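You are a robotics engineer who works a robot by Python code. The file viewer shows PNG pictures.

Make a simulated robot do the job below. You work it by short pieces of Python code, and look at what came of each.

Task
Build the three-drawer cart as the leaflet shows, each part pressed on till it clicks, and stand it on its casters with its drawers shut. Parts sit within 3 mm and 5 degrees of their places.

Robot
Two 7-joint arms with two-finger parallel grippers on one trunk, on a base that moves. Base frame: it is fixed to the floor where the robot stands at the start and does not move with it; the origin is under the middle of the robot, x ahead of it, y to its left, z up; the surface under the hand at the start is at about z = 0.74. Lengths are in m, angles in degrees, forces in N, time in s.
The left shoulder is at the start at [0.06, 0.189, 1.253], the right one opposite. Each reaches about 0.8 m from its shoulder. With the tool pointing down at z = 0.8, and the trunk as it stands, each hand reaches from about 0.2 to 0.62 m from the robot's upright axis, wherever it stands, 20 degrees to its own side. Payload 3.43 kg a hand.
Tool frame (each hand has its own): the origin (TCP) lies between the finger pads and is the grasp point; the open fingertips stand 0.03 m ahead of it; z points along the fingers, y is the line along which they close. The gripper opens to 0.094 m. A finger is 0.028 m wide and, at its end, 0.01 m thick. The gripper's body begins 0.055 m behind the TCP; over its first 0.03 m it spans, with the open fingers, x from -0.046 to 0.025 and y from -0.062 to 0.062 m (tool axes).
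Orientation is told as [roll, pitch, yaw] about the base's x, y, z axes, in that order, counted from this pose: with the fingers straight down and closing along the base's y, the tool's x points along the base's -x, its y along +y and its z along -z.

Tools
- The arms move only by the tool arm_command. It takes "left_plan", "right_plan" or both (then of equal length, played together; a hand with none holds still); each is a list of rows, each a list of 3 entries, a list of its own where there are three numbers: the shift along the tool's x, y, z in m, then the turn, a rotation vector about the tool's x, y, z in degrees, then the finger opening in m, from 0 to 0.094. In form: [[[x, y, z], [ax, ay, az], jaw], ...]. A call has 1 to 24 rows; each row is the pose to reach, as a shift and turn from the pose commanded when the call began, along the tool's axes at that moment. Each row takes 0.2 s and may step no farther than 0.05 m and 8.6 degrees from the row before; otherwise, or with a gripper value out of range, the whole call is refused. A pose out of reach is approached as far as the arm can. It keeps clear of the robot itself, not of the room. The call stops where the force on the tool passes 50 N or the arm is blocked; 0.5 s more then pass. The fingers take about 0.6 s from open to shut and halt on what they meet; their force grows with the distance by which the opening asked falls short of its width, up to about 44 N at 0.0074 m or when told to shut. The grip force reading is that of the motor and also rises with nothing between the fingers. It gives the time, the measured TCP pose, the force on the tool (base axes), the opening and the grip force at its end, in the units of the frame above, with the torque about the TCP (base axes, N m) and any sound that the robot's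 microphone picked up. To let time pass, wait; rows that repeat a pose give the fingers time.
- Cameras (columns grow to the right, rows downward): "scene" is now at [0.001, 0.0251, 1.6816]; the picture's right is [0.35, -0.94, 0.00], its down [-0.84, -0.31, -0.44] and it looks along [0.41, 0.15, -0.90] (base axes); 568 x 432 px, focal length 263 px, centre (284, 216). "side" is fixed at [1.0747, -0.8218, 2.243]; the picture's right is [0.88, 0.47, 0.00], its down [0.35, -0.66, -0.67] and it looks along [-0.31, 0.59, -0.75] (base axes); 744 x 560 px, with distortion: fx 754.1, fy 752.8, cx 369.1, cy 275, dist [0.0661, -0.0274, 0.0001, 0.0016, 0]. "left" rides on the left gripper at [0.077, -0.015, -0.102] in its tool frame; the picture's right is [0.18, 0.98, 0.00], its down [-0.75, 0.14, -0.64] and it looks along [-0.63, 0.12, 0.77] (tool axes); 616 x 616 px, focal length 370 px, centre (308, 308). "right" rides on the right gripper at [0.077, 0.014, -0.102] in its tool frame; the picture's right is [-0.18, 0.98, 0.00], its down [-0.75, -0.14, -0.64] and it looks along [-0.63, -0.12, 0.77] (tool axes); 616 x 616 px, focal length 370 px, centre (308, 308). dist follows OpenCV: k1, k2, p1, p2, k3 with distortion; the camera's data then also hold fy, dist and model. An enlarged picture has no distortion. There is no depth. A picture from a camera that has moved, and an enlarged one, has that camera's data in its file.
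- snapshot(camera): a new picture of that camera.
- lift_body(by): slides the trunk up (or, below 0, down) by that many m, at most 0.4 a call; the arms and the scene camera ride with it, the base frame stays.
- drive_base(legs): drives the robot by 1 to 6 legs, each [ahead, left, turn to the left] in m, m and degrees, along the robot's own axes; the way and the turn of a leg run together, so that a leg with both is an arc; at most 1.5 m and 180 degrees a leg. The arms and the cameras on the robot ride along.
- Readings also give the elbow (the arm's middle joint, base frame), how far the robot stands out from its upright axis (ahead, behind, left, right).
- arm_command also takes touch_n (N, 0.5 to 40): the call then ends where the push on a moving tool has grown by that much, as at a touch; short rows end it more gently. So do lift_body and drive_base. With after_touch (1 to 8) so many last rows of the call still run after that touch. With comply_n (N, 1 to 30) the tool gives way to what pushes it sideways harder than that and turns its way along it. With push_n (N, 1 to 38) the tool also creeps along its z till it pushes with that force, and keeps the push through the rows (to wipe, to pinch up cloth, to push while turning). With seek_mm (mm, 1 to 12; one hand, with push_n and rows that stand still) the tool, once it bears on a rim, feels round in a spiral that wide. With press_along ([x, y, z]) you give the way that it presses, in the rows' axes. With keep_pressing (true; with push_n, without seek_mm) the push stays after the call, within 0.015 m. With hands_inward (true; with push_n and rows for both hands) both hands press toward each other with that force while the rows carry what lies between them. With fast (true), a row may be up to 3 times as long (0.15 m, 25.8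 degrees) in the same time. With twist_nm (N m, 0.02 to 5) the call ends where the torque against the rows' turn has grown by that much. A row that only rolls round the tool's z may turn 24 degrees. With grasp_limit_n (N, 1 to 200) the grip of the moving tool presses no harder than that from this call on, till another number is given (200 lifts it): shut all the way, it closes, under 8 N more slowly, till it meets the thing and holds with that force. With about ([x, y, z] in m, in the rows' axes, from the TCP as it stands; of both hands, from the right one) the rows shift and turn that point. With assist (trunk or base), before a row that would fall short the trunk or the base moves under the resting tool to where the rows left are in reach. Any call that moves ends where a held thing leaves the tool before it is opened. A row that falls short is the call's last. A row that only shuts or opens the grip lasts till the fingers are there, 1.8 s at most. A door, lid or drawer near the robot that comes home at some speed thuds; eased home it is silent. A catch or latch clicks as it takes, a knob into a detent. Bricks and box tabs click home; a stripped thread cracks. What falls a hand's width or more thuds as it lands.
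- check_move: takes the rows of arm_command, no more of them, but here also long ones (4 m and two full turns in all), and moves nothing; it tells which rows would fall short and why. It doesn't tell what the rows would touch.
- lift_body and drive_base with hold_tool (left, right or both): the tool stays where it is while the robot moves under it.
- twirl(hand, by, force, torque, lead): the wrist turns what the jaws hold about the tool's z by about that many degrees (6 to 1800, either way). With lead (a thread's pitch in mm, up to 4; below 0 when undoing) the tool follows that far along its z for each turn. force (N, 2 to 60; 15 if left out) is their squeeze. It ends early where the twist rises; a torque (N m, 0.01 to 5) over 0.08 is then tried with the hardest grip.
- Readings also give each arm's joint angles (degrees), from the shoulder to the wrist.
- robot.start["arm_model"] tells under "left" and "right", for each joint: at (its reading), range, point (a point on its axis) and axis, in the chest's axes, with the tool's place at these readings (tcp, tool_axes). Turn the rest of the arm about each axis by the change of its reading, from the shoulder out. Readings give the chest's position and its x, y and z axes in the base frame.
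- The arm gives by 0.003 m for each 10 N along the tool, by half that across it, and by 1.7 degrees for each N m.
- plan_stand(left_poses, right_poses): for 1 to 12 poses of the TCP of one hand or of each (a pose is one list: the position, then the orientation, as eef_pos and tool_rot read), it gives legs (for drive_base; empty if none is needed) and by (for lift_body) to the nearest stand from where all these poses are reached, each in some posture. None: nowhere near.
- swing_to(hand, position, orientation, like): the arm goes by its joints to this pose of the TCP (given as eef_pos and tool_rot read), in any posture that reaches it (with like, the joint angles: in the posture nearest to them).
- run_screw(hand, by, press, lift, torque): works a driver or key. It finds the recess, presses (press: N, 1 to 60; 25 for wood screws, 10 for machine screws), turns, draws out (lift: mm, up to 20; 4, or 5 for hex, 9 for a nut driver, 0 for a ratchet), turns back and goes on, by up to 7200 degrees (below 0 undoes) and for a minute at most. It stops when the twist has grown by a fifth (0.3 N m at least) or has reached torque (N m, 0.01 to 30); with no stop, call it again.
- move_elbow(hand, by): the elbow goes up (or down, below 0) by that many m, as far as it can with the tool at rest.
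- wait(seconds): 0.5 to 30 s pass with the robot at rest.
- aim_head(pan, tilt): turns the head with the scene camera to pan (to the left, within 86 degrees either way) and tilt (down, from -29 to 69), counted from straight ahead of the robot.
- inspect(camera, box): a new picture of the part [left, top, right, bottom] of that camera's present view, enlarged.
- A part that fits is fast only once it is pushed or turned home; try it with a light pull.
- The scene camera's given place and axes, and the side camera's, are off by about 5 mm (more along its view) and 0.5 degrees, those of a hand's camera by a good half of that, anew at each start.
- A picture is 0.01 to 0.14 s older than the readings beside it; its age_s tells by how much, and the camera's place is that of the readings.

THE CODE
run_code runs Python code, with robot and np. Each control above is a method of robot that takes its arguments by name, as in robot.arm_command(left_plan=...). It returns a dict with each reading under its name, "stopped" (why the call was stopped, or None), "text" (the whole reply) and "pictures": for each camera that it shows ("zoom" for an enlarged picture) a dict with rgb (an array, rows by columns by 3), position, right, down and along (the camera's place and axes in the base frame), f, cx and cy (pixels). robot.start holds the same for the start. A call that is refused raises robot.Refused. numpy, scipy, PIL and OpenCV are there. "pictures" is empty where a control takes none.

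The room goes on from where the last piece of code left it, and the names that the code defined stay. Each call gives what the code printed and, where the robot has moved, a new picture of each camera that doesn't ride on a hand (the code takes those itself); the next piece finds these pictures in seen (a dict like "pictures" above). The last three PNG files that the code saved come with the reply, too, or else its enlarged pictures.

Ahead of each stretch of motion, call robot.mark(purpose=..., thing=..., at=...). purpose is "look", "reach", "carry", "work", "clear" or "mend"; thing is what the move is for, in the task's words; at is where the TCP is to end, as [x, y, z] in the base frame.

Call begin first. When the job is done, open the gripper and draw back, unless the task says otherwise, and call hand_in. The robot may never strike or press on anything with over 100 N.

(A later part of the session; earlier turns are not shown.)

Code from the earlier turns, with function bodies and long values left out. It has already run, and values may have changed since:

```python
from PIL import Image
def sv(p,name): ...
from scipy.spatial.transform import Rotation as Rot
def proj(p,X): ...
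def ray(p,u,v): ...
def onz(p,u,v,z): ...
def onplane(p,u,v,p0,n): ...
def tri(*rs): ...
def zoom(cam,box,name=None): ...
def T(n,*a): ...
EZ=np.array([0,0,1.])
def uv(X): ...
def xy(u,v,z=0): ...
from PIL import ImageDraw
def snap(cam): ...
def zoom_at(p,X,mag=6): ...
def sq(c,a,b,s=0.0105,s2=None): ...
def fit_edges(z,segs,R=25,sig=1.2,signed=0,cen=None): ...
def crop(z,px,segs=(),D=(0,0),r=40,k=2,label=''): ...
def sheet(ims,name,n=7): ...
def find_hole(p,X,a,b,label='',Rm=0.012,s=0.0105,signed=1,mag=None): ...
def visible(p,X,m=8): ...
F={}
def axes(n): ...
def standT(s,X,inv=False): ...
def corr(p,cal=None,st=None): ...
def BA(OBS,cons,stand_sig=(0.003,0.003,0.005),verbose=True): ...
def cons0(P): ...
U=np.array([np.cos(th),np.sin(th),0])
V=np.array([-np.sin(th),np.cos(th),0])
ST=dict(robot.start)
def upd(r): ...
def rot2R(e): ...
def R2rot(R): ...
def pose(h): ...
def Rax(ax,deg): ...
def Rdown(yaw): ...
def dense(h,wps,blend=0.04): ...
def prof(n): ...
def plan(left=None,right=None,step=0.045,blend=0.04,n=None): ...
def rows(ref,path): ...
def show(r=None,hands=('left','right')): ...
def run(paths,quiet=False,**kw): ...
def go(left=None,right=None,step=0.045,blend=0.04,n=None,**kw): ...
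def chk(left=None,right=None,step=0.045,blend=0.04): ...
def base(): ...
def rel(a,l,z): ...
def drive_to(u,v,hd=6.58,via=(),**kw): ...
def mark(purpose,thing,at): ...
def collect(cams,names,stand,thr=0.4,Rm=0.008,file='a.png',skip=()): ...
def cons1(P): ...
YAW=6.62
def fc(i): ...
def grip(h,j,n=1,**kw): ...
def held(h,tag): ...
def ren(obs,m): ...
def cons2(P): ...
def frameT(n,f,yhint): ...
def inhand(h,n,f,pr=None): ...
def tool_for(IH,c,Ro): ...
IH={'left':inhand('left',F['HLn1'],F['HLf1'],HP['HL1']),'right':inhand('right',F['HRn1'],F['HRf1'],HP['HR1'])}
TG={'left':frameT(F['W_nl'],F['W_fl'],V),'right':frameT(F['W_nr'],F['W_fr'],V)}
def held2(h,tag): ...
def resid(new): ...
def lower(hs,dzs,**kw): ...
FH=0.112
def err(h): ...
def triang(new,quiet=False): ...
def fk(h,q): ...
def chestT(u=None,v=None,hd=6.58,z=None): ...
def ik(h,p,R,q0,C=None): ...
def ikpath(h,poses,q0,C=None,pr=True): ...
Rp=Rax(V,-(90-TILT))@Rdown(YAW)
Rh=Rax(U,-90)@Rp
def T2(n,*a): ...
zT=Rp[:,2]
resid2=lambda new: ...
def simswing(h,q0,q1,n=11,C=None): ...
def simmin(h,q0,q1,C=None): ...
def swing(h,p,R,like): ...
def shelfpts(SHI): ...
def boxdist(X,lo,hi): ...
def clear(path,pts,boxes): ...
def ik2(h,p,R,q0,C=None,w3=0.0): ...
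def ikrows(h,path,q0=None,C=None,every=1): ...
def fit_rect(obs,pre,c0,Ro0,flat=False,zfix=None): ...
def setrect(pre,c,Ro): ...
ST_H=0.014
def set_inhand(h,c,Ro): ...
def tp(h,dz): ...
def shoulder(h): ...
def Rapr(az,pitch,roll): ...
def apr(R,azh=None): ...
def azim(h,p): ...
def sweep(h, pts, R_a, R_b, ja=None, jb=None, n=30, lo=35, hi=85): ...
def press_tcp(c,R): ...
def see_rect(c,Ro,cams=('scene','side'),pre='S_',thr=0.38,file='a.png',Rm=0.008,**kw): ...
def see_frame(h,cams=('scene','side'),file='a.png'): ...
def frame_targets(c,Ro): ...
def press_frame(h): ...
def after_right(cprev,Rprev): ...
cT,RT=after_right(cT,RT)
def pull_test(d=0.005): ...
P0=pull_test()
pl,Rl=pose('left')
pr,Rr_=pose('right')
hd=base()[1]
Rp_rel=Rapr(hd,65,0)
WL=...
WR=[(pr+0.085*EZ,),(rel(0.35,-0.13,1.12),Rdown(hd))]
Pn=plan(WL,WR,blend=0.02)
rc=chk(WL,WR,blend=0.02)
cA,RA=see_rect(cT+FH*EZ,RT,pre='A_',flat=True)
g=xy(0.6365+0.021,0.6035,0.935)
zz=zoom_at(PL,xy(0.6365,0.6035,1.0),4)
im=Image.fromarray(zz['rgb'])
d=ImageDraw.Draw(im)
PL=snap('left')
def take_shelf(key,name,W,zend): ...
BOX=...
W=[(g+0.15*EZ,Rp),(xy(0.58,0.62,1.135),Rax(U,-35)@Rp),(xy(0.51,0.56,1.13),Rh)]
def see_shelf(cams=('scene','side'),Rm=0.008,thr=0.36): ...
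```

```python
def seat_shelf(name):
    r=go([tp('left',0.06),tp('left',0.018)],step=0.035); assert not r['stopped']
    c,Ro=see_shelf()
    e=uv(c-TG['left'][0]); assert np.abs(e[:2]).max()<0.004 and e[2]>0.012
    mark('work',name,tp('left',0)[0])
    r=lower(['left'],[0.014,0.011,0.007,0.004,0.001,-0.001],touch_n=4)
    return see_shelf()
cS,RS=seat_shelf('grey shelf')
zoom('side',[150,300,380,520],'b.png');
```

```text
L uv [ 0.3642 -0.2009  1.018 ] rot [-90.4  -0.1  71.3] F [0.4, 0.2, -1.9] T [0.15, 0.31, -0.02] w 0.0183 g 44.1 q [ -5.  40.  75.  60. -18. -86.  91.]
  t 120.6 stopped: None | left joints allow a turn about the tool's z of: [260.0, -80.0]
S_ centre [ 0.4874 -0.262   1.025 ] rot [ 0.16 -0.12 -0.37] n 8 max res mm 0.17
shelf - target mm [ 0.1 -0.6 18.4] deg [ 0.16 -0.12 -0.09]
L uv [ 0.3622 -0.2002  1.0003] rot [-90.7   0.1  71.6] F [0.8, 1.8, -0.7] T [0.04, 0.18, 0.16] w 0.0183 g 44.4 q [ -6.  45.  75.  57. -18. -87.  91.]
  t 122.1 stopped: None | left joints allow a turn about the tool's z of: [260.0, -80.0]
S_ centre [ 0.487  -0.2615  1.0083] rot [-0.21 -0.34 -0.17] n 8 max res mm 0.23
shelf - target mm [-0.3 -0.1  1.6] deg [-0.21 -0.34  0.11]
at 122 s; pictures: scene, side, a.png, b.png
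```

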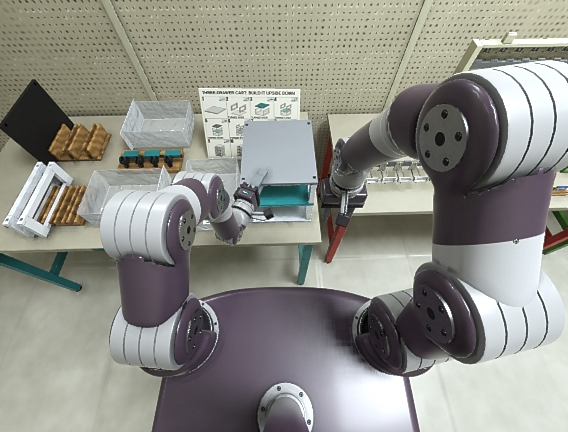

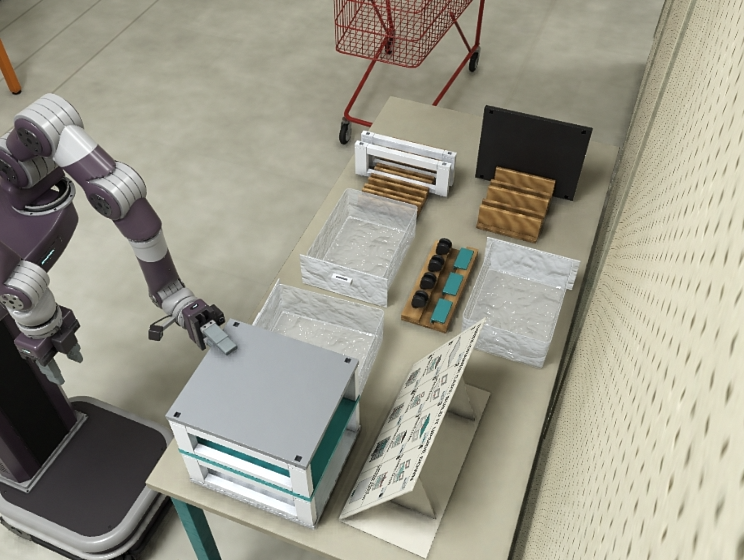

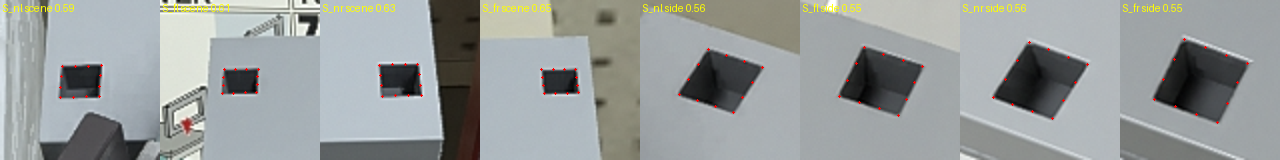

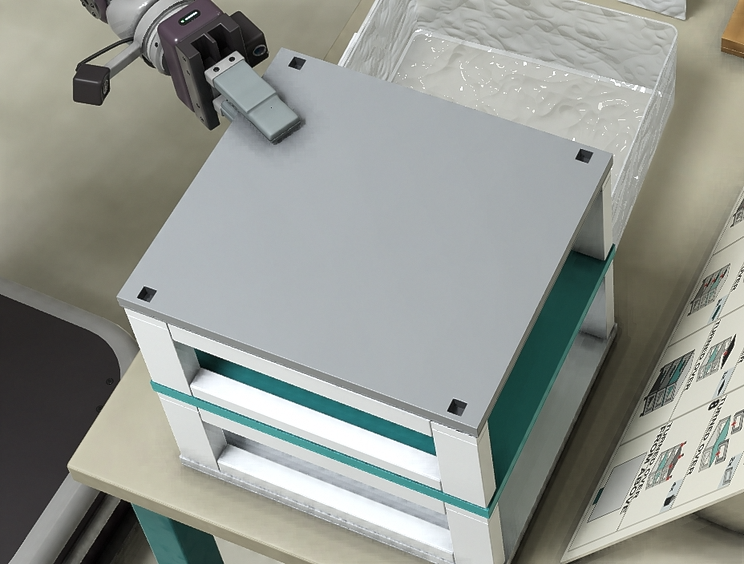

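```python
def release_and_press(name,cS,left_end,tilt=25):
    pl,Rl=pose('left'); p1=pl-0.075*Rl[:,2]; hd=base()[1]
    cp=cS-0.012*U; Rpr=Rapr(azim('right',cp),tilt,azim('right',cp)-YAW); tr=press_tcp(cp,Rpr)
    mark('clear',name,left_end)
    pr,Rr_=pose('right')
    WL=[(p1,Rl,0.042)]+sweep('left',[p1,p1+0.06*EZ-0.03*U,left_end],Rl,Rdown(hd),0.042,lo=45)
    WR=sweep('right',[pr,tr+0.07*EZ-0.14*U-0.07*V,tr+0.05*EZ],Rr_,Rpr,jb=0.0,n=12)+[(tr+0.012*EZ,)]
    rc=chk(WL,WR+[(tr-0.015*EZ,)],blend=0.02); assert 'every row' in rc['text']
    grip('left',0.04)
    mark('reach',name,tr)
    r=go(WL,WR,blend=0.02); assert not r['stopped']
    mark('work',name,tr-0.002*EZ)
    r=run({'right':[(tr+d*EZ,Rpr,0.0) for d in(0.007,0.002,-0.003,-0.008,-0.013,-0.018)]},touch_n=26)
    print(uv(pose('right')[0]-tr)); return r
r=release_and_press('grey shelf',cS,rel(0.35,0.10,1.12))
cT,RT=see_rect(*TG['left'])
```

```text
19 rows: every row is in reach
L uv [ 0.3627 -0.2015  0.9987] rot [-90.3   0.3  71.5] F [0.4, -0.4, 0.1] T [0.0, 0.0, 0.01] w 0.0401 g 0.1 q [ -5.  45.  75.  57. -18. -86.  92.]
  t 123.3 stopped: None | left joints allow a turn about the tool's z of: [260.0, -80.0]
L uv [ 0.1759 -0.174   1.1201] rot [ 0.2 -0.2  5.4] F [0.2, -0.3, 0.4] T [0.02, 0.02, -0.01] w 0.042 g 0.0 q [-17.   2.  32. 113.  -1.  33.  18.]
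R uv [ 0.4781 -0.265   1.0519] rot [  8.4 -23.5   4.9] F [-0.7, 0.1, 0.5] T [-0.01, 0.0, 0.01] w 0.0001 g 33.9 q [-19.  58.  15.  51.   1.  31.  17.]
  t 127.8 stopped: None | left joints allow a turn about the tool's z of: [190.0, -150.0] | right joints allow a turn about the tool's z of: [150.0, -190.0]
R uv [ 0.4754 -0.2665  1.0412] rot [  8.6 -23.9   4.7] F [1.8, 0.1, 4.7] T [0.03, -0.11, -0.01] w 0.0001 g 34.2 q [-19.  58.  16.  52.   1.  29.  17.]
  t 129.8 stopped: stopped in row 6 (right hand): the force on the tool changed by as much as was asked; the commanded pose now lies on the row's line, as far along as the tool got | right joints allow a turn about the tool's z of: [150.0, -190.0] | heard: snap | stopped in row 6 (right hand): the force on the tool changed by as much as was asked; the commanded pose now lies on the row's line, as far along as the tool got
[-0.0004 -0.0007  0.0001]
S_fl [ 0.614  -0.1472  1.0068] ['scene', 'side'] [0. 0.]
S_nr [ 0.3634 -0.3763  1.0065] ['scene', 'side'] [0.1 0.1]
S_ centre [ 0.4887 -0.2617  1.0067] rot [ 0.02 -0.02 -0.19] n 6 max res mm 0.15
at 130 s; pictures: scene, side, a.png
```

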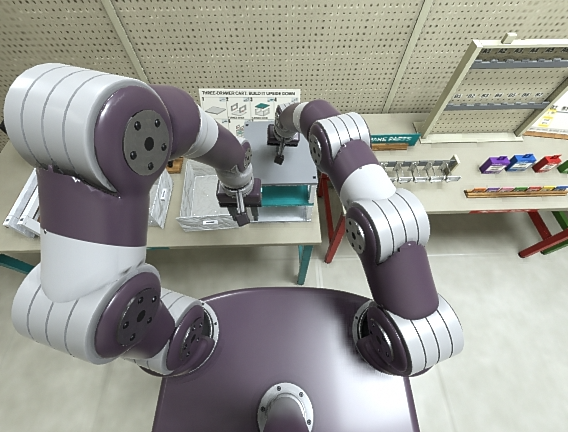

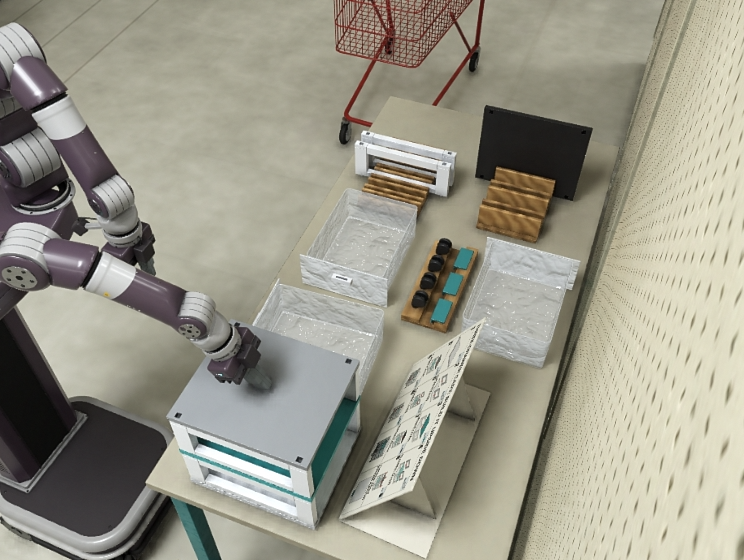

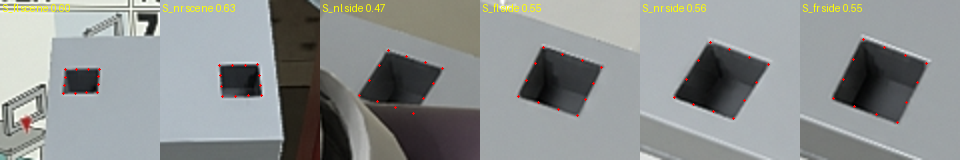

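```python
pr,Rr_=pose('right'); hd=base()[1]
mark('clear','grey shelf',rel(0.35,-0.15,1.12))
WR=[(pr+0.03*EZ,Rr_,0.0)]+sweep('right',[pr+0.03*EZ,pr+0.07*EZ-0.10*U-0.05*V,rel(0.35,-0.15,1.12)],Rr_,Rdown(hd),0.0,0.042,n=12)
r=go(None,WR,blend=0.02); assert not r['stopped']
mark('reach','side frames',fc(3)-0.014*EZ)
drive_to(-0.02,0.675)
new=collect(['left','right','scene','side'],['F2n','F2f','F3n','F3f'],0)
A=triang(new)
for zc in(1.253,1.35):
    C=chestT(-0.01,-0.262,z=zc); print(zc)
    ikpath('left',[(xy(0.42,-0.147,1.17),Rdown(YAW)),(xy(0.489,-0.147,1.15),Rdown(YAW)),(xy(0.489,-0.147,1.10),Rdown(YAW)),(xy(0.489,-0.147,1.18),Rdown(YAW))],ST['left_joint angles'],C)
    C=chestT(-0.01,0.6,z=zc); ikpath('left',[(xy(0.6575,0.773,0.935),Rp)],[-7,60,54,38,11,-37,-6],C)
```

```text
R uv [ 0.1689 -0.4284  1.1176] rot [-0.3  0.2  5.5] F [0.1, -0.2, 0.3] T [-0.02, 0.02, 0.02] w 0.042 g 0.0 q [ -8.   0.  33. 114.  -0.  32.   7.]
  t 132.8 stopped: None | right joints allow a turn about the tool's z of: [160.0, -180.0]
legs [[0.145 0.943 1.38 ]] -> base uv [-0.0066  0.6992  0.    ] 5.6
L uv [0.3434 0.7877 1.1199] rot [ 0.3 -0.2  6. ] F [-1.0, 0.0, 0.3] T [0.04, 0.02, 0.0] w 0.042 g 0.1 q [-17.   2.  32. 113.  -1.  33.  18.]
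R uv [0.3387 0.5352 1.1181] rot [-0.1  0.2  5.8] F [0.8, -0.7, 0.1] T [0.0, -0.02, -0.02] w 0.042 g 0.1 q [ -8.   0.  33. 114.  -0.  32.   7.]
  t 138.1 stopped: None | 
F2f [0.5656 0.6626 0.8642] ['left', 'right', 'scene', 'side'] [0.7 0.8 0.4 0.5]
F2n [0.3155 0.6624 0.8641] ['left', 'right', 'scene', 'side'] [0.8 1.  0.5 0.6]
F3f [0.5657 0.7126 0.8644] ['right', 'scene', 'side'] [0.7 0.6 0.3]
F3n [0.3155 0.7123 0.8641] ['left', 'right', 'scene', 'side'] [0.9 0.8 0.2 0.6]
1.253
[-11.  10.  25.  94.   0.  51.  11.] 0.0
[-9. 24. 23. 78.  0. 55.  9.] 0.0
[-9. 27. 27. 78.  0. 48.  9.] 0.0
[ -9.  38. -12.  98.   0.  55.   9.] 4.7
[ -2.  64.  37.  58.   2. -44.  -1.] 0.0
1.35
[-11.  21.  28.  98.   0.  34.  11.] 0.0
[-9. 33. 26. 80.  0. 41.  9.] 0.0
[-9. 39. 27. 78.  0. 36.  9.] 0.0
[-9. 30. 26. 79.  0. 45.  9.] 0.0
[ -2.  86.  34.  36.   3. -41.  -1.] 0.0
at 138 s; pictures: scene, side, a.png
```

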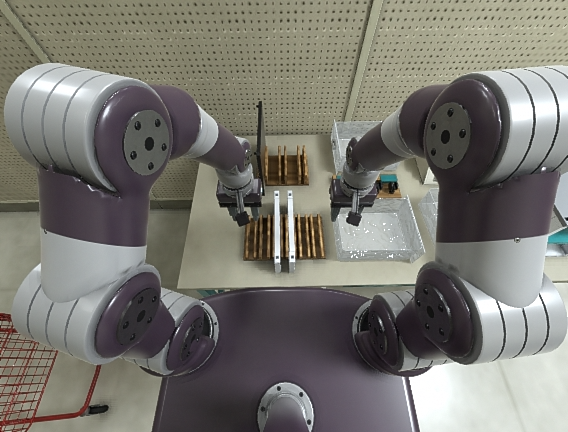

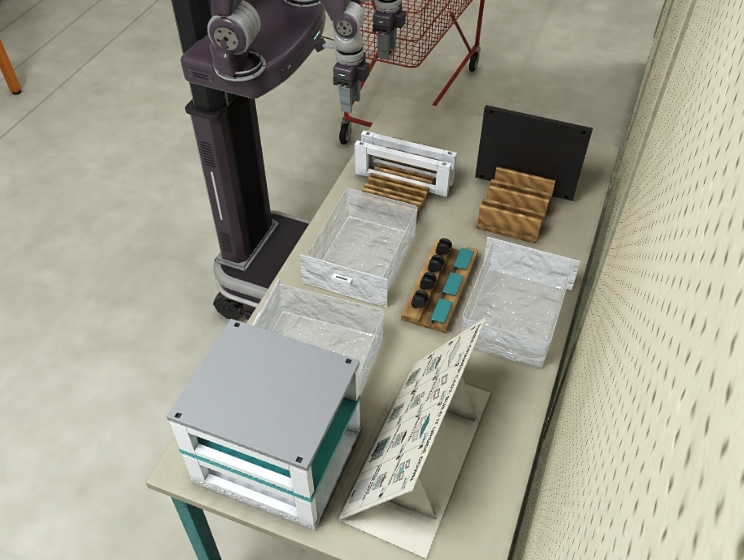

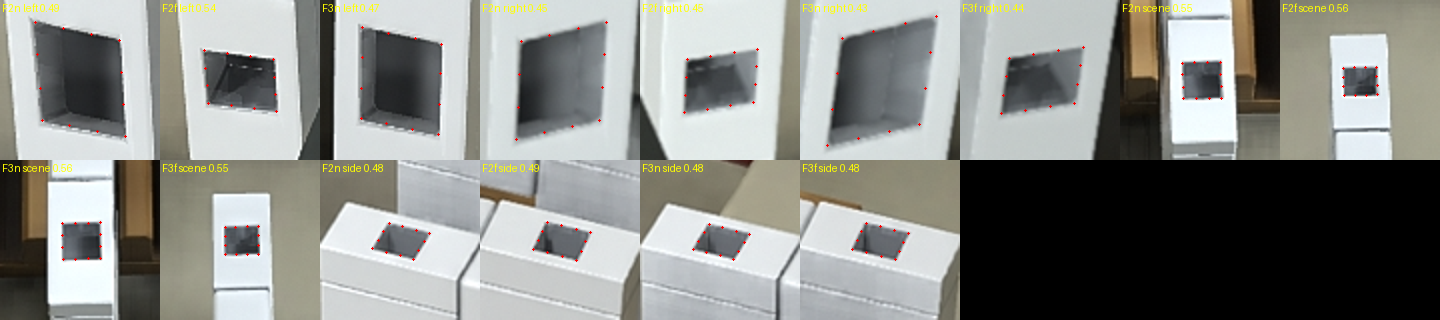

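```python
gl=fc(3)-0.014*EZ-0.0003*V; gr=fc(2)-0.014*EZ-0.0003*V; hd=base()[1]
r=go([(gl+0.09*EZ,Rdown(YAW)),(gl,)],None,step=0.04,blend=0.03); assert not r['stopped']
def take_frame(h,i):
    grip(h,0.0); assert 0.018<ST[h+'_width']<0.025
    c,Ro=inhand(h,F['F%dn'%i],F['F%df'%i]); c[1]=0; IH[h]=(c,Ro); print(c)
take_frame('left',3)
mark('carry','side frame',rel(0.43,0.125,1.07))
pr=pose('right')[0]
r=go([(gl+0.15*EZ,),(rel(0.43,0.125,1.07),Rdown(hd))],[(pr+0.06*U-0.06*EZ,),(gr+0.17*EZ-0.03*V,Rdown(YAW))],step=0.045,blend=0.03); assert not r['stopped']
mark('reach','side frame',gr)
r=go(None,[(gr+0.08*EZ,Rdown(YAW)),(gr,)],step=0.04,blend=0.03); assert not r['stopped']
take_frame('right',2)
mark('carry','side frames',xy(0.489,-0.377,1.105))
r=go(None,[(gr+0.09*EZ,),(rel(0.43,-0.115,1.07),Rdown(hd))],step=0.04,blend=0.03); assert not r['stopped']
r=upd(robot.lift_body(by=0.10)); show(r)
drive_to(-0.01,-0.268)
see_frame('left');see_frame('right',file='b.png')
cT,RT=see_rect(cT,RT,cams=('scene','side'),file='c.png',flat=True)
```

```text
L uv [0.441  0.7107 0.8506] rot [ 0.  -0.2  6.5] F [0.3, 0.0, -0.4] T [0.04, -0.03, -0.03] w 0.042 g 0.2 q [-23.  60.  33.  67.  -0.  20.  24.]
  t 140.4 stopped: None | left joints allow a turn about the tool's z of: [190.0, -140.0]
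L uv [0.4421 0.7116 0.8491] rot [ 0.1 -0.2  6.5] F [0.5, 0.3, 0.0] T [-0.01, -0.08, 0.02] w 0.0216 g 43.5 q [-23.  60.  33.  67.  -0.  20.  24.]
  t 141.0 stopped: None | left joints allow a turn about the tool's z of: [190.0, -140.0]
[ 0.0014  0.     -0.0151]
L uv [0.4251 0.8214 1.0715] rot [-0.1  0.1  5.8] F [1.1, -0.1, -0.7] T [0.03, -0.03, 0.0] w 0.0216 g 43.7 q [-8. 19. 32. 96.  0. 33.  8.]
R uv [0.4401 0.6329 1.021 ] rot [-0.1  0.1  6.7] F [0.1, -0.2, 0.7] T [0.02, 0.0, -0.04] w 0.042 g 0.1 q [-20.  31.  32.  86.  -0.  32.  18.]
  t 143.1 stopped: None | left joints allow a turn about the tool's z of: [180.0, -160.0] | right joints allow a turn about the tool's z of: [150.0, -190.0]
R uv [0.4429 0.6633 0.848 ] rot [-0.1  0.1  6.7] F [-0.1, -0.2, -0.1] T [0.01, 0.0, -0.01] w 0.042 g 0.1 q [-23.  61.  33.  66.  -0.  21.  22.]
  t 145.0 stopped: None | right joints allow a turn about the tool's z of: [150.0, -190.0]
R uv [0.4429 0.6635 0.8462] rot [ 0.  -0.2  6.7] F [-0.5, -0.3, 0.5] T [0.02, -0.07, 0.03] w 0.0217 g 43.8 q [-23.  61.  33.  66.  -0.  20.  22.]
  t 145.6 stopped: None | right joints allow a turn about the tool's z of: [150.0, -190.0]
[ 0.0021  0.     -0.0179]
R uv [0.4212 0.5775 1.0724] rot [-0.1 -0.1  5.7] F [-0.5, 0.5, -1.1] T [-0.02, -0.02, -0.01] w 0.0217 g 43.5 q [-12.  19.  32.  96.  -0.  33.  12.]
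  t 147.8 stopped: None | right joints allow a turn about the tool's z of: [160.0, -180.0]
L uv [0.4251 0.8226 1.1714] rot [-0.1  0.1  5.8] F [-0.4, -0.7, -1.4] T [0.05, -0.03, -0.01] w 0.0215 g 44.0 q [-8. 19. 32. 97.  0. 33.  8.]
R uv [0.4209 0.5784 1.171 ] rot [-0.1 -0.1  5.8] F [-0.5, -0.4, -2.1] T [0.02, 0.01, -0.01] w 0.0217 g 44.1 q [-12.  19.  32.  96.  -0.  33.  12.]
  t 149.6 stopped: None | 
legs [[ 0.005 -0.967  0.98 ]] -> base uv [-0.0141 -0.2733  0.    ] 6.3
L uv [ 0.414  -0.1395  1.1715] rot [-0.2  0.2  6.4] F [-0.7, -0.3, 0.5] T [-0.01, 0.01, -0.01] w 0.0215 g 44.1 q [-8. 19. 32. 97.  0. 33.  8.]
R uv [ 0.4123 -0.3831  1.1722] rot [-0.1 -0.3  6.3] F [0.7, 0.6, -1.3] T [-0.02, 0.02, 0.0] w 0.0217 g 44.2 q [-12.  19.  32.  96.  -0.  33.  12.]
  t 154.8 stopped: None | 
left in-hand change mm [-0.4  0.3 -0.6] deg [0.12 0.12] n 3 res 1.1
right in-hand change mm [ 1.  -0.7  0.7] deg [0.21 0.08] n 3 res 0.8
S_nl [ 0.3641 -0.146   1.0064] ['scene', 'side'] [0.2 0.2]
S_nr [ 0.3634 -0.376   1.0064] ['scene', 'side'] [0.3 0.3]
S_ centre [ 0.4887 -0.2614  1.0065] rot [-0.    0.   -0.18] n 7 max res mm 0.26
at 155 s; pictures: scene, side, a.png, b.png, c.png
```

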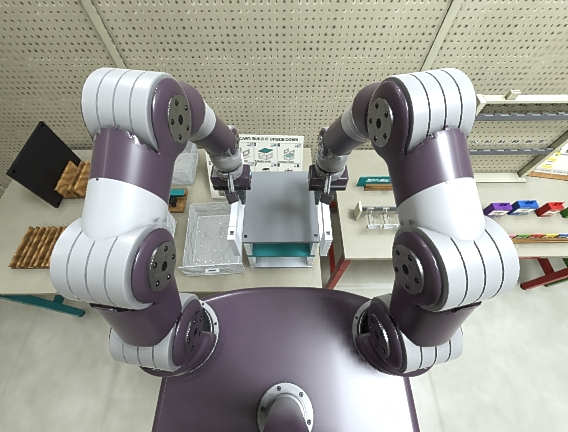

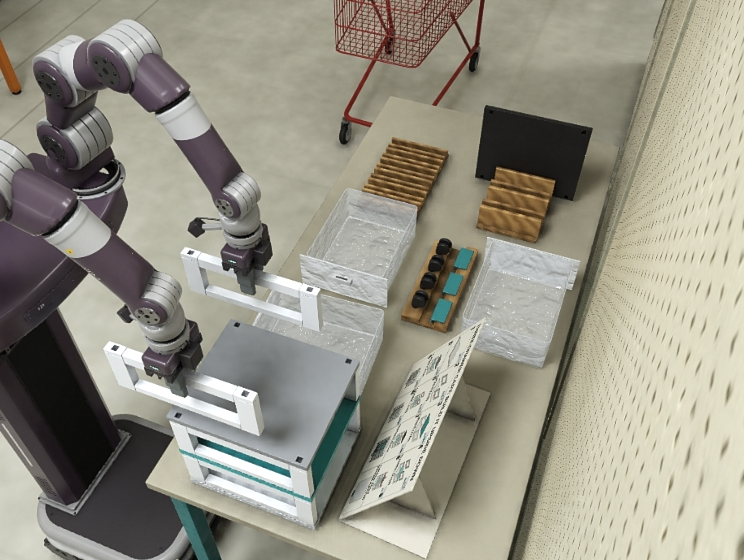

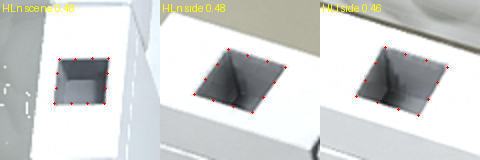

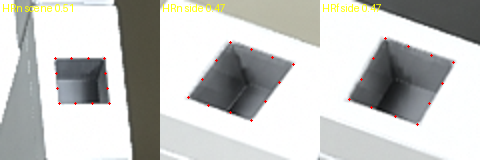

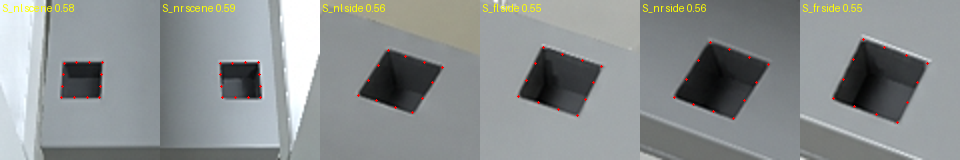

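```python
frame_targets(cT,RT)
mark('carry','side frames',tp('left',0)[0])
r=go([tp('left',0.045),tp('left',0.017)],[tp('right',0.045),tp('right',0.017)],step=0.03,blend=0.02); assert not r['stopped']
see_frame('left');see_frame('right',file='b.png')
err('left'); e,a=err('right'); assert np.abs(e[:2]).max()<3.5
r=press_frame('right'); assert 'snap' in r['text']
cT,RT=after_right(cT,RT)
e,a=err('left'); assert np.abs(e[:2]).max()<4
r=press_frame('left')
zoom('side',[130,270,380,535],'b.png');
```

```text
L uv [ 0.4911 -0.1473  1.1201] rot [ 0.  -0.3  6.3] F [-0.1, -0.5, -0.5] T [0.0, 0.03, 0.01] w 0.0215 g 43.9 q [-8. 38. 27. 78.  0. 37.  8.]
R uv [ 0.4914 -0.3774  1.1185] rot [-0.1 -0.3  6.3] F [-0.4, -0.7, -0.9] T [0.01, 0.03, 0.02] w 0.0217 g 44.1 q [-11.  39.  27.  76.  -0.  38.  11.]
  t 156.4 stopped: None | left joints allow a turn about the tool's z of: [180.0, -160.0] | right joints allow a turn about the tool's z of: [160.0, -180.0]
left in-hand change mm [ 0.5 -1.7 -0. ] deg [-0.05 -0.11] n 3 res 0.9
right in-hand change mm [-0.5  0.7  0.4] deg [-0.14  0.03] n 3 res 0.2
left err mm [ 0.4 -2.3 17.3] deg [-0.   -0.05  0.02]
right err mm [ 0.4 -1.  16.9] deg [-0.1  -0.03 -0.23]
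R uv [ 0.4911 -0.3761  1.1031] rot [ 0.1 -0.4  6.6] F [1.1, -0.8, 0.1] T [-0.07, -0.01, -0.06] w 0.0217 g 44.3 q [-11.  41.  28.  75.   0.  36.  11.]
  t 158.5 stopped: stopped in row 7 (right hand): the force on the tool changed by as much as was asked; the commanded pose now lies on the row's line, as far along as the tool got | right joints allow a turn about the tool's z of: [160.0, -180.0] | heard: snap | stopped in row 7 (right hand): the force on the tool changed by as much as was asked; the commanded pose now lies on the row's line, as far along as the tool got
right err mm [0.2 0.4 1.5] deg [ 0.1  -0.13  0.07]
HRn [ 0.3637 -0.3768  1.1187] ['side', 'scene'] [0. 0.]
assembly shift mm [-0.  -0.4  0. ] yaw 0.15
left err mm [ 1.  -2.  17.5] deg [-0.   -0.15 -0.03]
L uv [ 0.4906 -0.1461  1.1035] rot [-0.4 -0.2  6.3] F [0.4, 1.2, 0.2] T [-0.01, -0.04, 0.02] w 0.0215 g 43.8 q [-8. 40. 28. 77.  0. 35.  7.]
  t 160.6 stopped: stopped in row 7 (left hand): the force on the tool changed by as much as was asked; the commanded pose now lies on the row's line, as far along as the tool got | left joints allow a turn about the tool's z of: [180.0, -160.0] | heard: snap | stopped in row 7 (left hand): the force on the tool changed by as much as was asked; the commanded pose now lies on the row's line, as far along as the tool got
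left err mm [ 0.3 -0.7  0.7] deg [-0.4   0.06 -0.13]
at 161 s; pictures: scene, side, a.png, c.png, b.png
```

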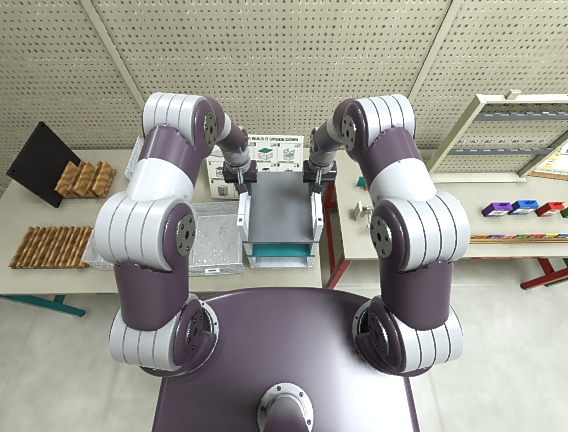

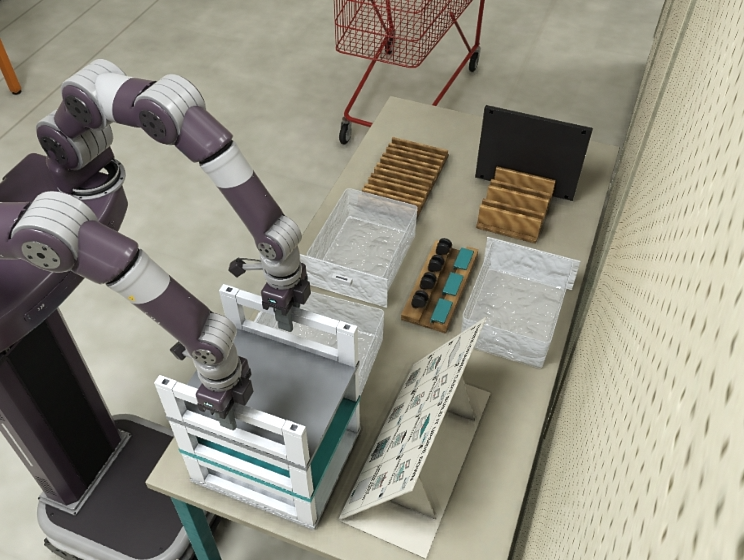

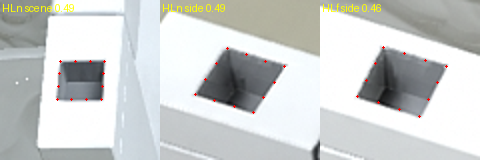

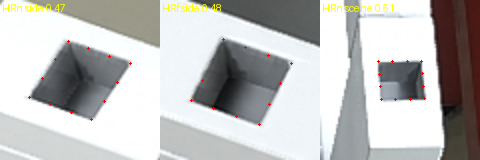

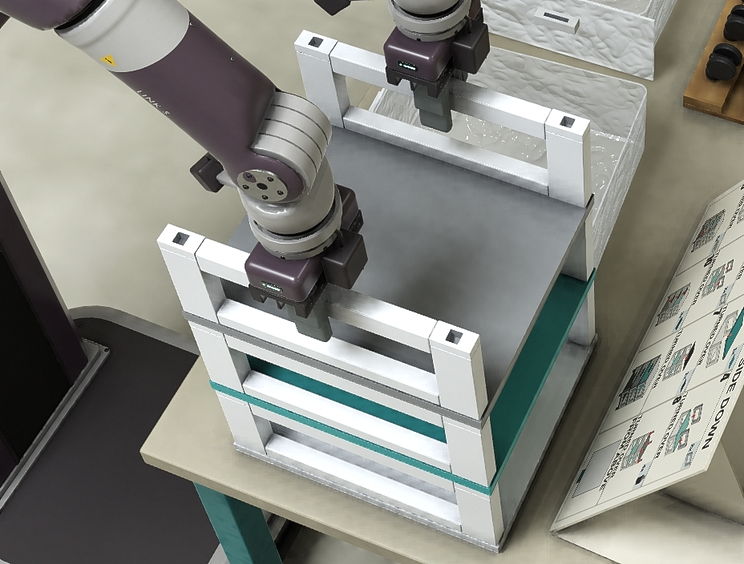

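```python
mark('clear','side frames',rel(0.55,0.189,1.21))
grip(['left','right'],0.042)
pl,Rl=pose('left');pr,Rr_=pose('right'); hd=base()[1]
WL=[(pl+0.07*EZ,Rl,0.042)]+sweep('left',[pl+0.07*EZ,rel(0.50,0.17,1.21),rel(0.55,0.189,1.20)],Rl,Rapr(hd,65,0),0.042,0.045,lo=50)
WR=[(pr+0.08*EZ,),(rel(0.35,-0.13,1.23),Rdown(hd))]
Pn=plan(WL,WR,blend=0.02); rc=chk(WL,WR,blend=0.02); assert 'every row' in rc['text']
r=run(Pn); assert not r['stopped']
cA,RA=see_rect(cT+FH*EZ,RT,pre='A_',flat=True)
g=xy(0.6365+0.021,0.7735,0.935)
mark('reach','black base plate',g)
drive_to(0.0,0.61)
W=[(g-0.10*zT+0.01*EZ,Rp,0.045),(g-0.05*zT,),(g,)]
rc=chk(W); assert 'every row' in rc['text']
r=go(W,step=0.04,blend=0.03)
PL=snap('left');sv(PL,'b.png')
```

```text
L uv [ 0.4901 -0.1457  1.1032] rot [-0.4 -0.1  6.3] F [0.5, -0.2, -0.3] T [-0.02, 0.02, 0.01] w 0.0416 g 0.0 q [-8. 40. 28. 77.  0. 35.  7.]
R uv [ 0.4896 -0.3777  1.1023] rot [ 0.1 -0.3  6.4] F [-0.2, 0.2, -0.5] T [0.01, 0.0, 0.0] w 0.0416 g 0.1 q [-11.  41.  28.  75.   0.  36.  11.]
  t 161.4 stopped: None | left joints allow a turn about the tool's z of: [180.0, -160.0] | right joints allow a turn about the tool's z of: [160.0, -180.0]
12 rows: every row is in reach
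L uv [ 0.537  -0.0894  1.2002] rot [  1.4 -65.    5.3] F [-0.1, 0.1, -0.2] T [-0.01, -0.04, 0.01] w 0.0447 g 0.1 q [ -1.  -4.  84.  74.   2. -38.  -2.]
R uv [ 0.3378 -0.4029  1.2282] rot [ 0.1 -0.3  6.4] F [0.0, 0.4, -0.3] T [0.02, 0.02, -0.02] w 0.0416 g 0.1 q [-12.   2.  29. 115.   0.  35.  11.]
  t 165.0 stopped: None | left joints allow a turn about the tool's z of: [170.0, -170.0] | right joints allow a turn about the tool's z of: [160.0, -180.0]
A_fl [ 0.6138 -0.1479  1.1192] ['scene', 'side'] [0.1 0.1]
A_fr [ 0.6123 -0.3776  1.1187] ['scene', 'side'] [0.1 0.1]
A_nl [ 0.3638 -0.1464  1.1188] ['scene', 'side'] [0.1 0.1]
A_nr [ 0.3625 -0.3765  1.1187] ['scene', 'side'] [0. 0.]
A_ centre [ 0.4881 -0.2621  1.1188] rot [ 0.   -0.   -0.32] n 9 max res mm 0.34
legs [[0.012 0.883 0.28 ]] -> base uv [0.011  0.5956 0.    ] 5.6
L uv [0.5629 0.7714 1.2002] rot [  1.4 -65.1   4.7] F [0.7, 0.6, -0.2] T [-0.01, -0.01, 0.02] w 0.0447 g 0.0 q [ -1.  -4.  84.  74.   2. -38.  -2.]
R uv [0.359  0.46   1.2286] rot [ 0.1 -0.3  6.1] F [-0.2, 0.5, -0.4] T [-0.01, 0.02, -0.01] w 0.0416 g 0.1 q [-12.   2.  29. 115.   0.  35.  11.]
  t 169.8 stopped: None | 
9 rows: every row is in reach
L uv [0.6564 0.7762 0.9339] rot [  0.1 -65.    6.5] F [-0.4, 0.1, 0.4] T [0.02, 0.02, 0.01] w 0.0447 g 0.1 q [ -0.  82.  50.  22.   2. -40.  -1.]
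  t 172.3 stopped: None | left joints allow a turn about the tool's z of: [170.0, -170.0]
at 172 s; pictures: scene, side, a.png, b.png
```

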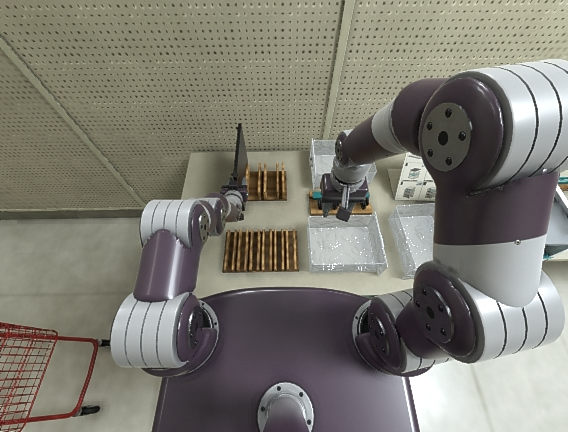

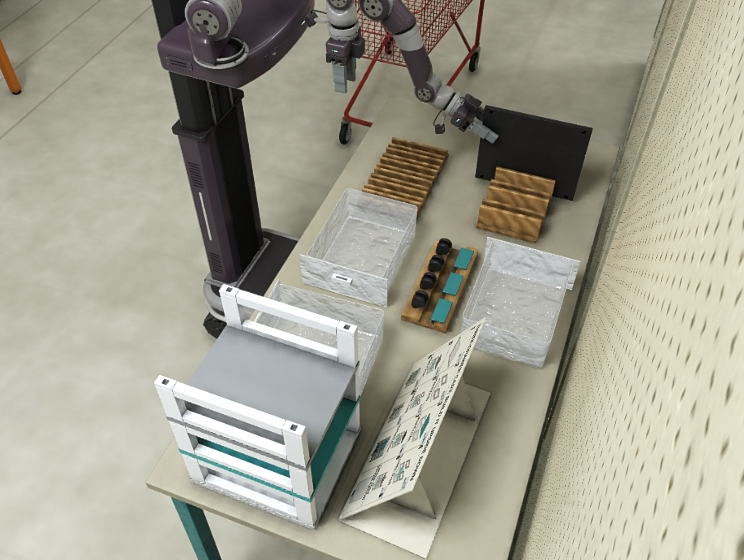

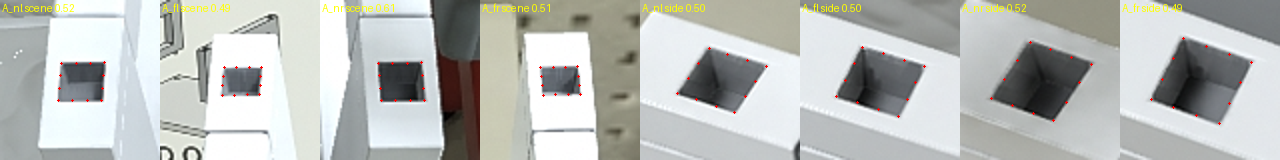

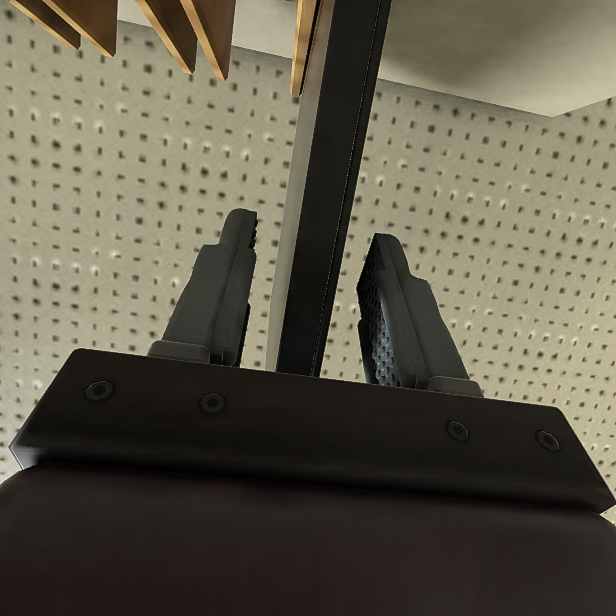

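```python
r=run({'left':[(g,Rp,0.03)]})
BOX={'stand':([0.69,0.55,0.74],[0.87,0.70,0.82])}
W=[(g+0.13*EZ,Rp),(xy(0.60,0.765,1.17),Rax(U,-35)@Rp),(xy(0.54,0.70,1.225),Rh)]
take_shelf('K','black base plate',W,1.126)
drive_to(-0.15,-0.275)
TG['left']=(cA+ST_H*EZ,RA)
see_shelf(Rm=0.014,thr=0.33);
```

```text
L uv [0.6587 0.7729 0.9337] rot [  0.1 -64.9   6.5] F [0.9, -0.2, -0.1] T [0.01, 0.03, 0.04] w 0.0298 g 0.0 q [ -0.  82.  50.  23.   2. -39.  -1.]
  t 173.0 stopped: None | left joints allow a turn about the tool's z of: [170.0, -170.0]
L uv [0.6585 0.7731 0.9342] rot [  0.1 -64.9   6.5] F [-0.6, 0.5, -0.4] T [0.02, 0.0, 0.01] w 0.0178 g 44.6 q [ -0.  81.  50.  23.   2. -40.  -1.]
  t 173.6 stopped: None | left joints allow a turn about the tool's z of: [170.0, -170.0]
{'stand': np.float64(0.066)}
19 rows: every row is in reach
L uv [0.54   0.7002 1.2262] rot [-89.6   0.1  71.8] F [-0.9, -0.1, -2.6] T [0.1, 0.34, -0.01] w 0.0178 g 43.7 q [  1.   8.  82.  76. -26. -77.  96.]
  t 177.7 stopped: None | left joints allow a turn about the tool's z of: [270.0, -80.0]
legs [[-0.154 -0.872  0.98 ]] -> base uv [-0.1589 -0.2735  0.    ] 6.3
L uv [ 0.3748 -0.1607  1.2267] rot [-90.1   0.2  72.4] F [-0.2, -0.5, -2.1] T [0.11, 0.34, -0.03] w 0.0178 g 44.1 q [  2.   8.  82.  76. -26. -78.  96.]
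R uv [ 0.1956 -0.4021  1.2278] rot [ 0.1 -0.3  6.6] F [-0.2, 0.0, 0.0] T [0.02, -0.01, -0.01] w 0.0416 g 0.0 q [-12.   2.  29. 115.   0.  34.  11.]
  t 182.9 stopped: None | 
S_ centre [ 0.4975 -0.2165  1.2343] rot [-0.08  0.19  0.86] n 8 max res mm 0.24
shelf - target mm [  9.4  45.6 101.5] deg [-0.08  0.19  1.17]
at 183 s; pictures: scene, side, a.png
```

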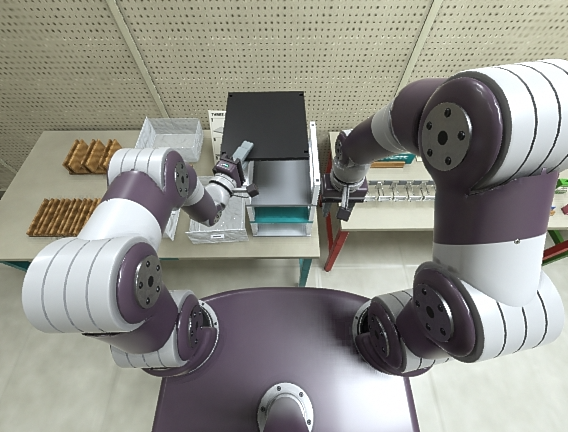

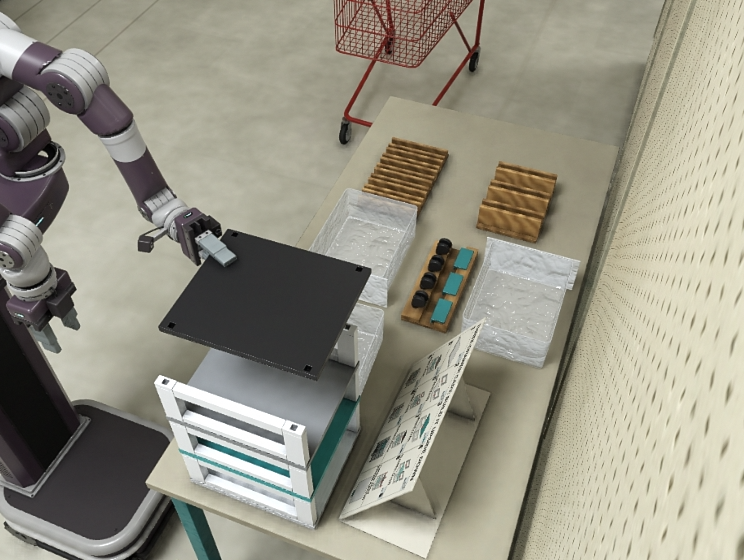

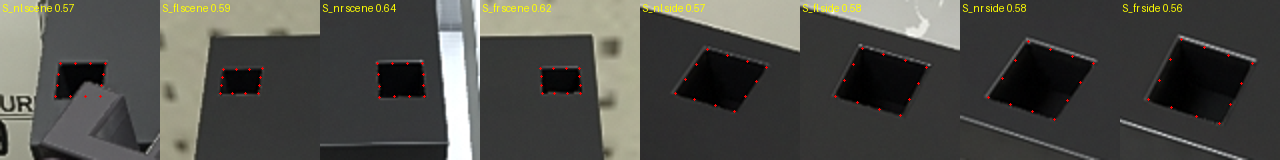

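```python
cS,RS=seat_shelf('black base plate')
zoom('side',[130,270,380,535],'a.png');
CS=zoom('side',[395,228,490,338],'b.png');CS['cam']='side'
zoom('scene',[100,110,260,250],'c.png');
```

```text
L uv [ 0.3648 -0.2046  1.1423] rot [-90.1  -0.2  71.4] F [0.2, -0.6, -2.2] T [0.16, 0.34, -0.01] w 0.0178 g 43.4 q [ -7.  29.  83.  62. -18. -84.  92.]
  t 184.3 stopped: None | left joints allow a turn about the tool's z of: [260.0, -80.0]
S_ centre [ 0.4875 -0.2613  1.1494] rot [ 0.2  -0.03 -0.21] n 8 max res mm 0.19
shelf - target mm [-0.6  0.8 16.6] deg [ 0.2  -0.03  0.11]
L uv [ 0.3656 -0.2049  1.1324] rot [-90.1   0.1  71.3] F [-1.0, 0.2, -2.1] T [0.07, 0.3, -0.03] w 0.0178 g 44.5 q [ -7.  32.  83.  60. -18. -84.  92.]
  t 185.8 stopped: stopped in row 5 (left hand): the force on the tool changed by as much as was asked; the commanded pose now lies on the row's line, as far along as the tool got | left joints allow a turn about the tool's z of: [260.0, -80.0] | stopped in row 5 (left hand): the force on the tool changed by as much as was asked; the commanded pose now lies on the row's line, as far along as the tool got
S_ centre [ 0.4882 -0.2621  1.1397] rot [-0.02  0.11 -0.25] n 8 max res mm 0.27
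shelf - target mm [ 0.1 -0.   6.9] deg [-0.02  0.11  0.06]
at 186 s; pictures: scene, side, a.png, b.png, c.png
```

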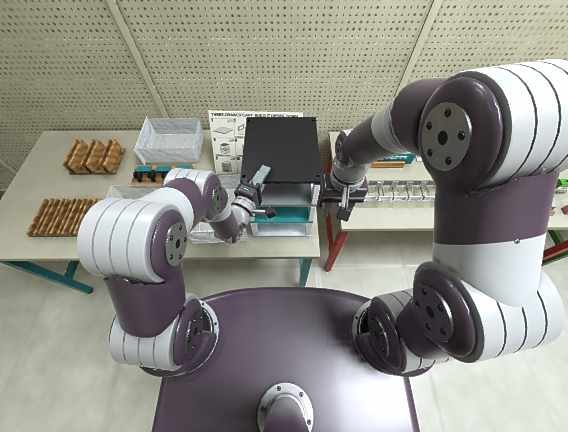

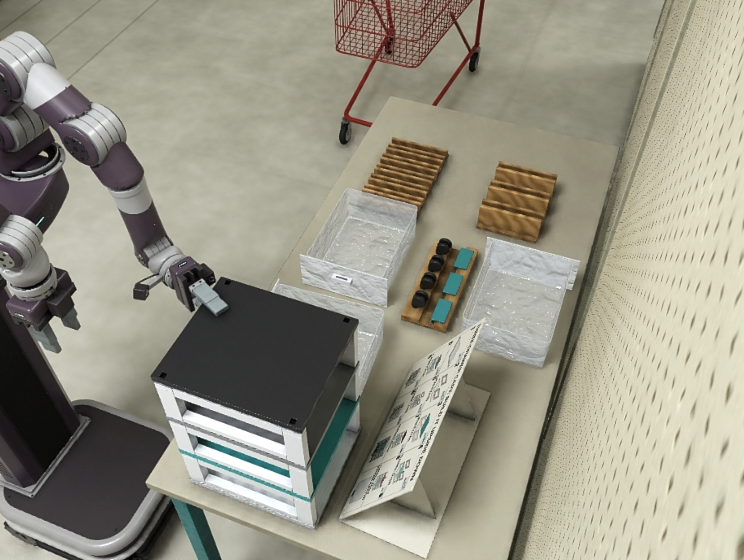

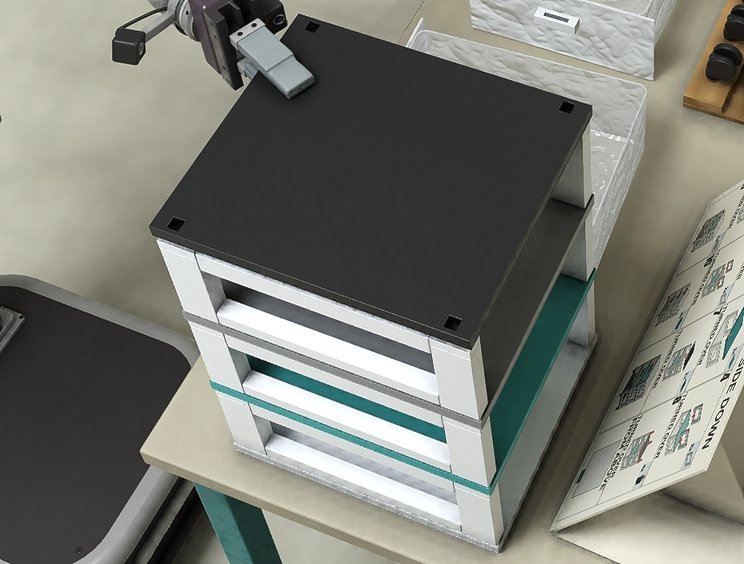

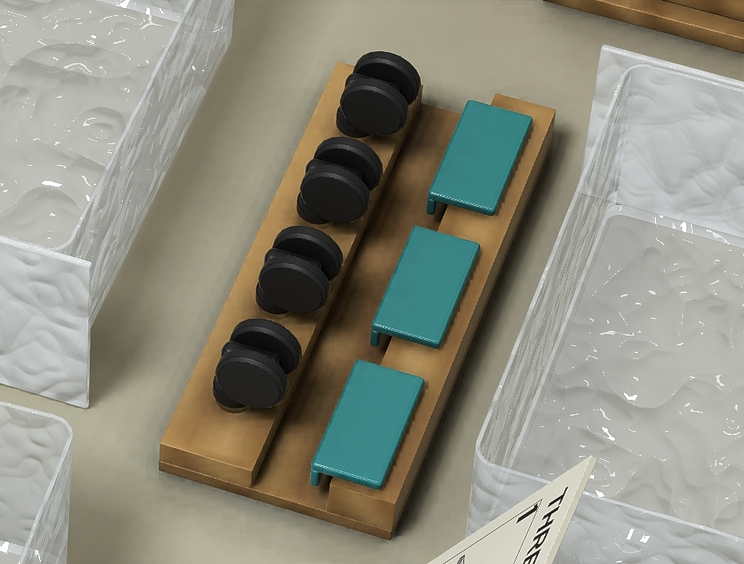

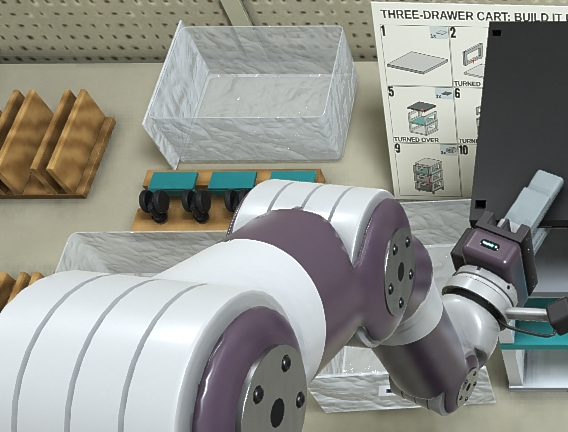

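```python
r=lower(['left'],[0.004,0.001,-0.001],touch_n=5)
cS,RS=see_shelf()
assert cS[2]-TG['left'][0][2]<0.004
r=release_and_press('black base plate',cS,rel(0.36,0.14,1.22))
cT,RT=see_rect(*TG['left'],thr=0.36)
zoom('side',[130,270,380,535],'b.png');
```

```text
L uv [ 0.3664 -0.204   1.1261] rot [-90.7  -0.2  71.1] F [-0.5, -0.2, 1.5] T [0.08, 0.23, 0.0] w 0.0178 g 44.1 q [ -7.  34.  82.  58. -18. -85.  92.]
  t 187.3 stopped: stopped in row 3 (left hand): the force on the tool changed by as much as was asked; the commanded pose now lies on the row's line, as far along as the tool got | left joints allow a turn about the tool's z of: [260.0, -80.0] | stopped in row 3 (left hand): the force on the tool changed by as much as was asked; the commanded pose now lies on the row's line, as far along as the tool got
S_ centre [ 0.4882 -0.2622  1.1341] rot [-0.05 -0.51 -0.35] n 8 max res mm 0.12
shelf - target mm [ 0.1 -0.1  1.3] deg [-0.05 -0.51 -0.03]
19 rows: every row is in reach
L uv [ 0.3682 -0.2045  1.1261] rot [-90.2  -0.1  71.2] F [-0.6, 0.4, -0.1] T [0.02, -0.01, 0.01] w 0.04 g 0.1 q [ -7.  34.  82.  58. -18. -84.  92.]
  t 187.8 stopped: None | left joints allow a turn about the tool's z of: [260.0, -80.0]
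L uv [ 0.1992 -0.1347  1.2213] rot [-0.7 -0.1  6.1] F [0.2, -0.1, -0.7] T [0.01, -0.02, 0.02] w 0.0422 g 0.0 q [ -9.  14.  10. 127.   1.  29.   8.]
R uv [ 0.4786 -0.2645  1.1806] rot [  8.7 -23.4   4.6] F [0.2, -0.7, -0.1] T [0.0, -0.01, 0.01] w 0.0 g 29.7 q [-19.  48.  20.  57.   0.  30.  19.]
  t 193.1 stopped: None | left joints allow a turn about the tool's z of: [180.0, -160.0] | right joints allow a turn about the tool's z of: [150.0, -190.0]
R uv [ 0.4771 -0.2694  1.1659] rot [  8.7 -24.2   5. ] F [-0.1, -0.4, 3.9] T [0.02, -0.03, 0.03] w 0.0 g 29.8 q [-19.  49.  21.  58.   1.  27.  17.]
  t 195.2 stopped: stopped in row 6 (right hand): the force on the tool changed by as much as was asked; the commanded pose now lies on the row's line, as far along as the tool got | right joints allow a turn about the tool's z of: [150.0, -190.0] | heard: snap | stopped in row 6 (right hand): the force on the tool changed by as much as was asked; the commanded pose now lies on the row's line, as far along as the tool got
[-0.     -0.0027 -0.001 ]
S_fl [ 0.6138 -0.148   1.1333] ['scene', 'side'] [0. 0.]
S_nr [ 0.3625 -0.3763  1.1327] ['scene', 'side'] [0.1 0.1]
S_ centre [ 0.4882 -0.2621  1.1331] rot [ 0.06 -0.05 -0.35] n 6 max res mm 0.16
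at 195 s; pictures: scene, side, a.png, b.png
```

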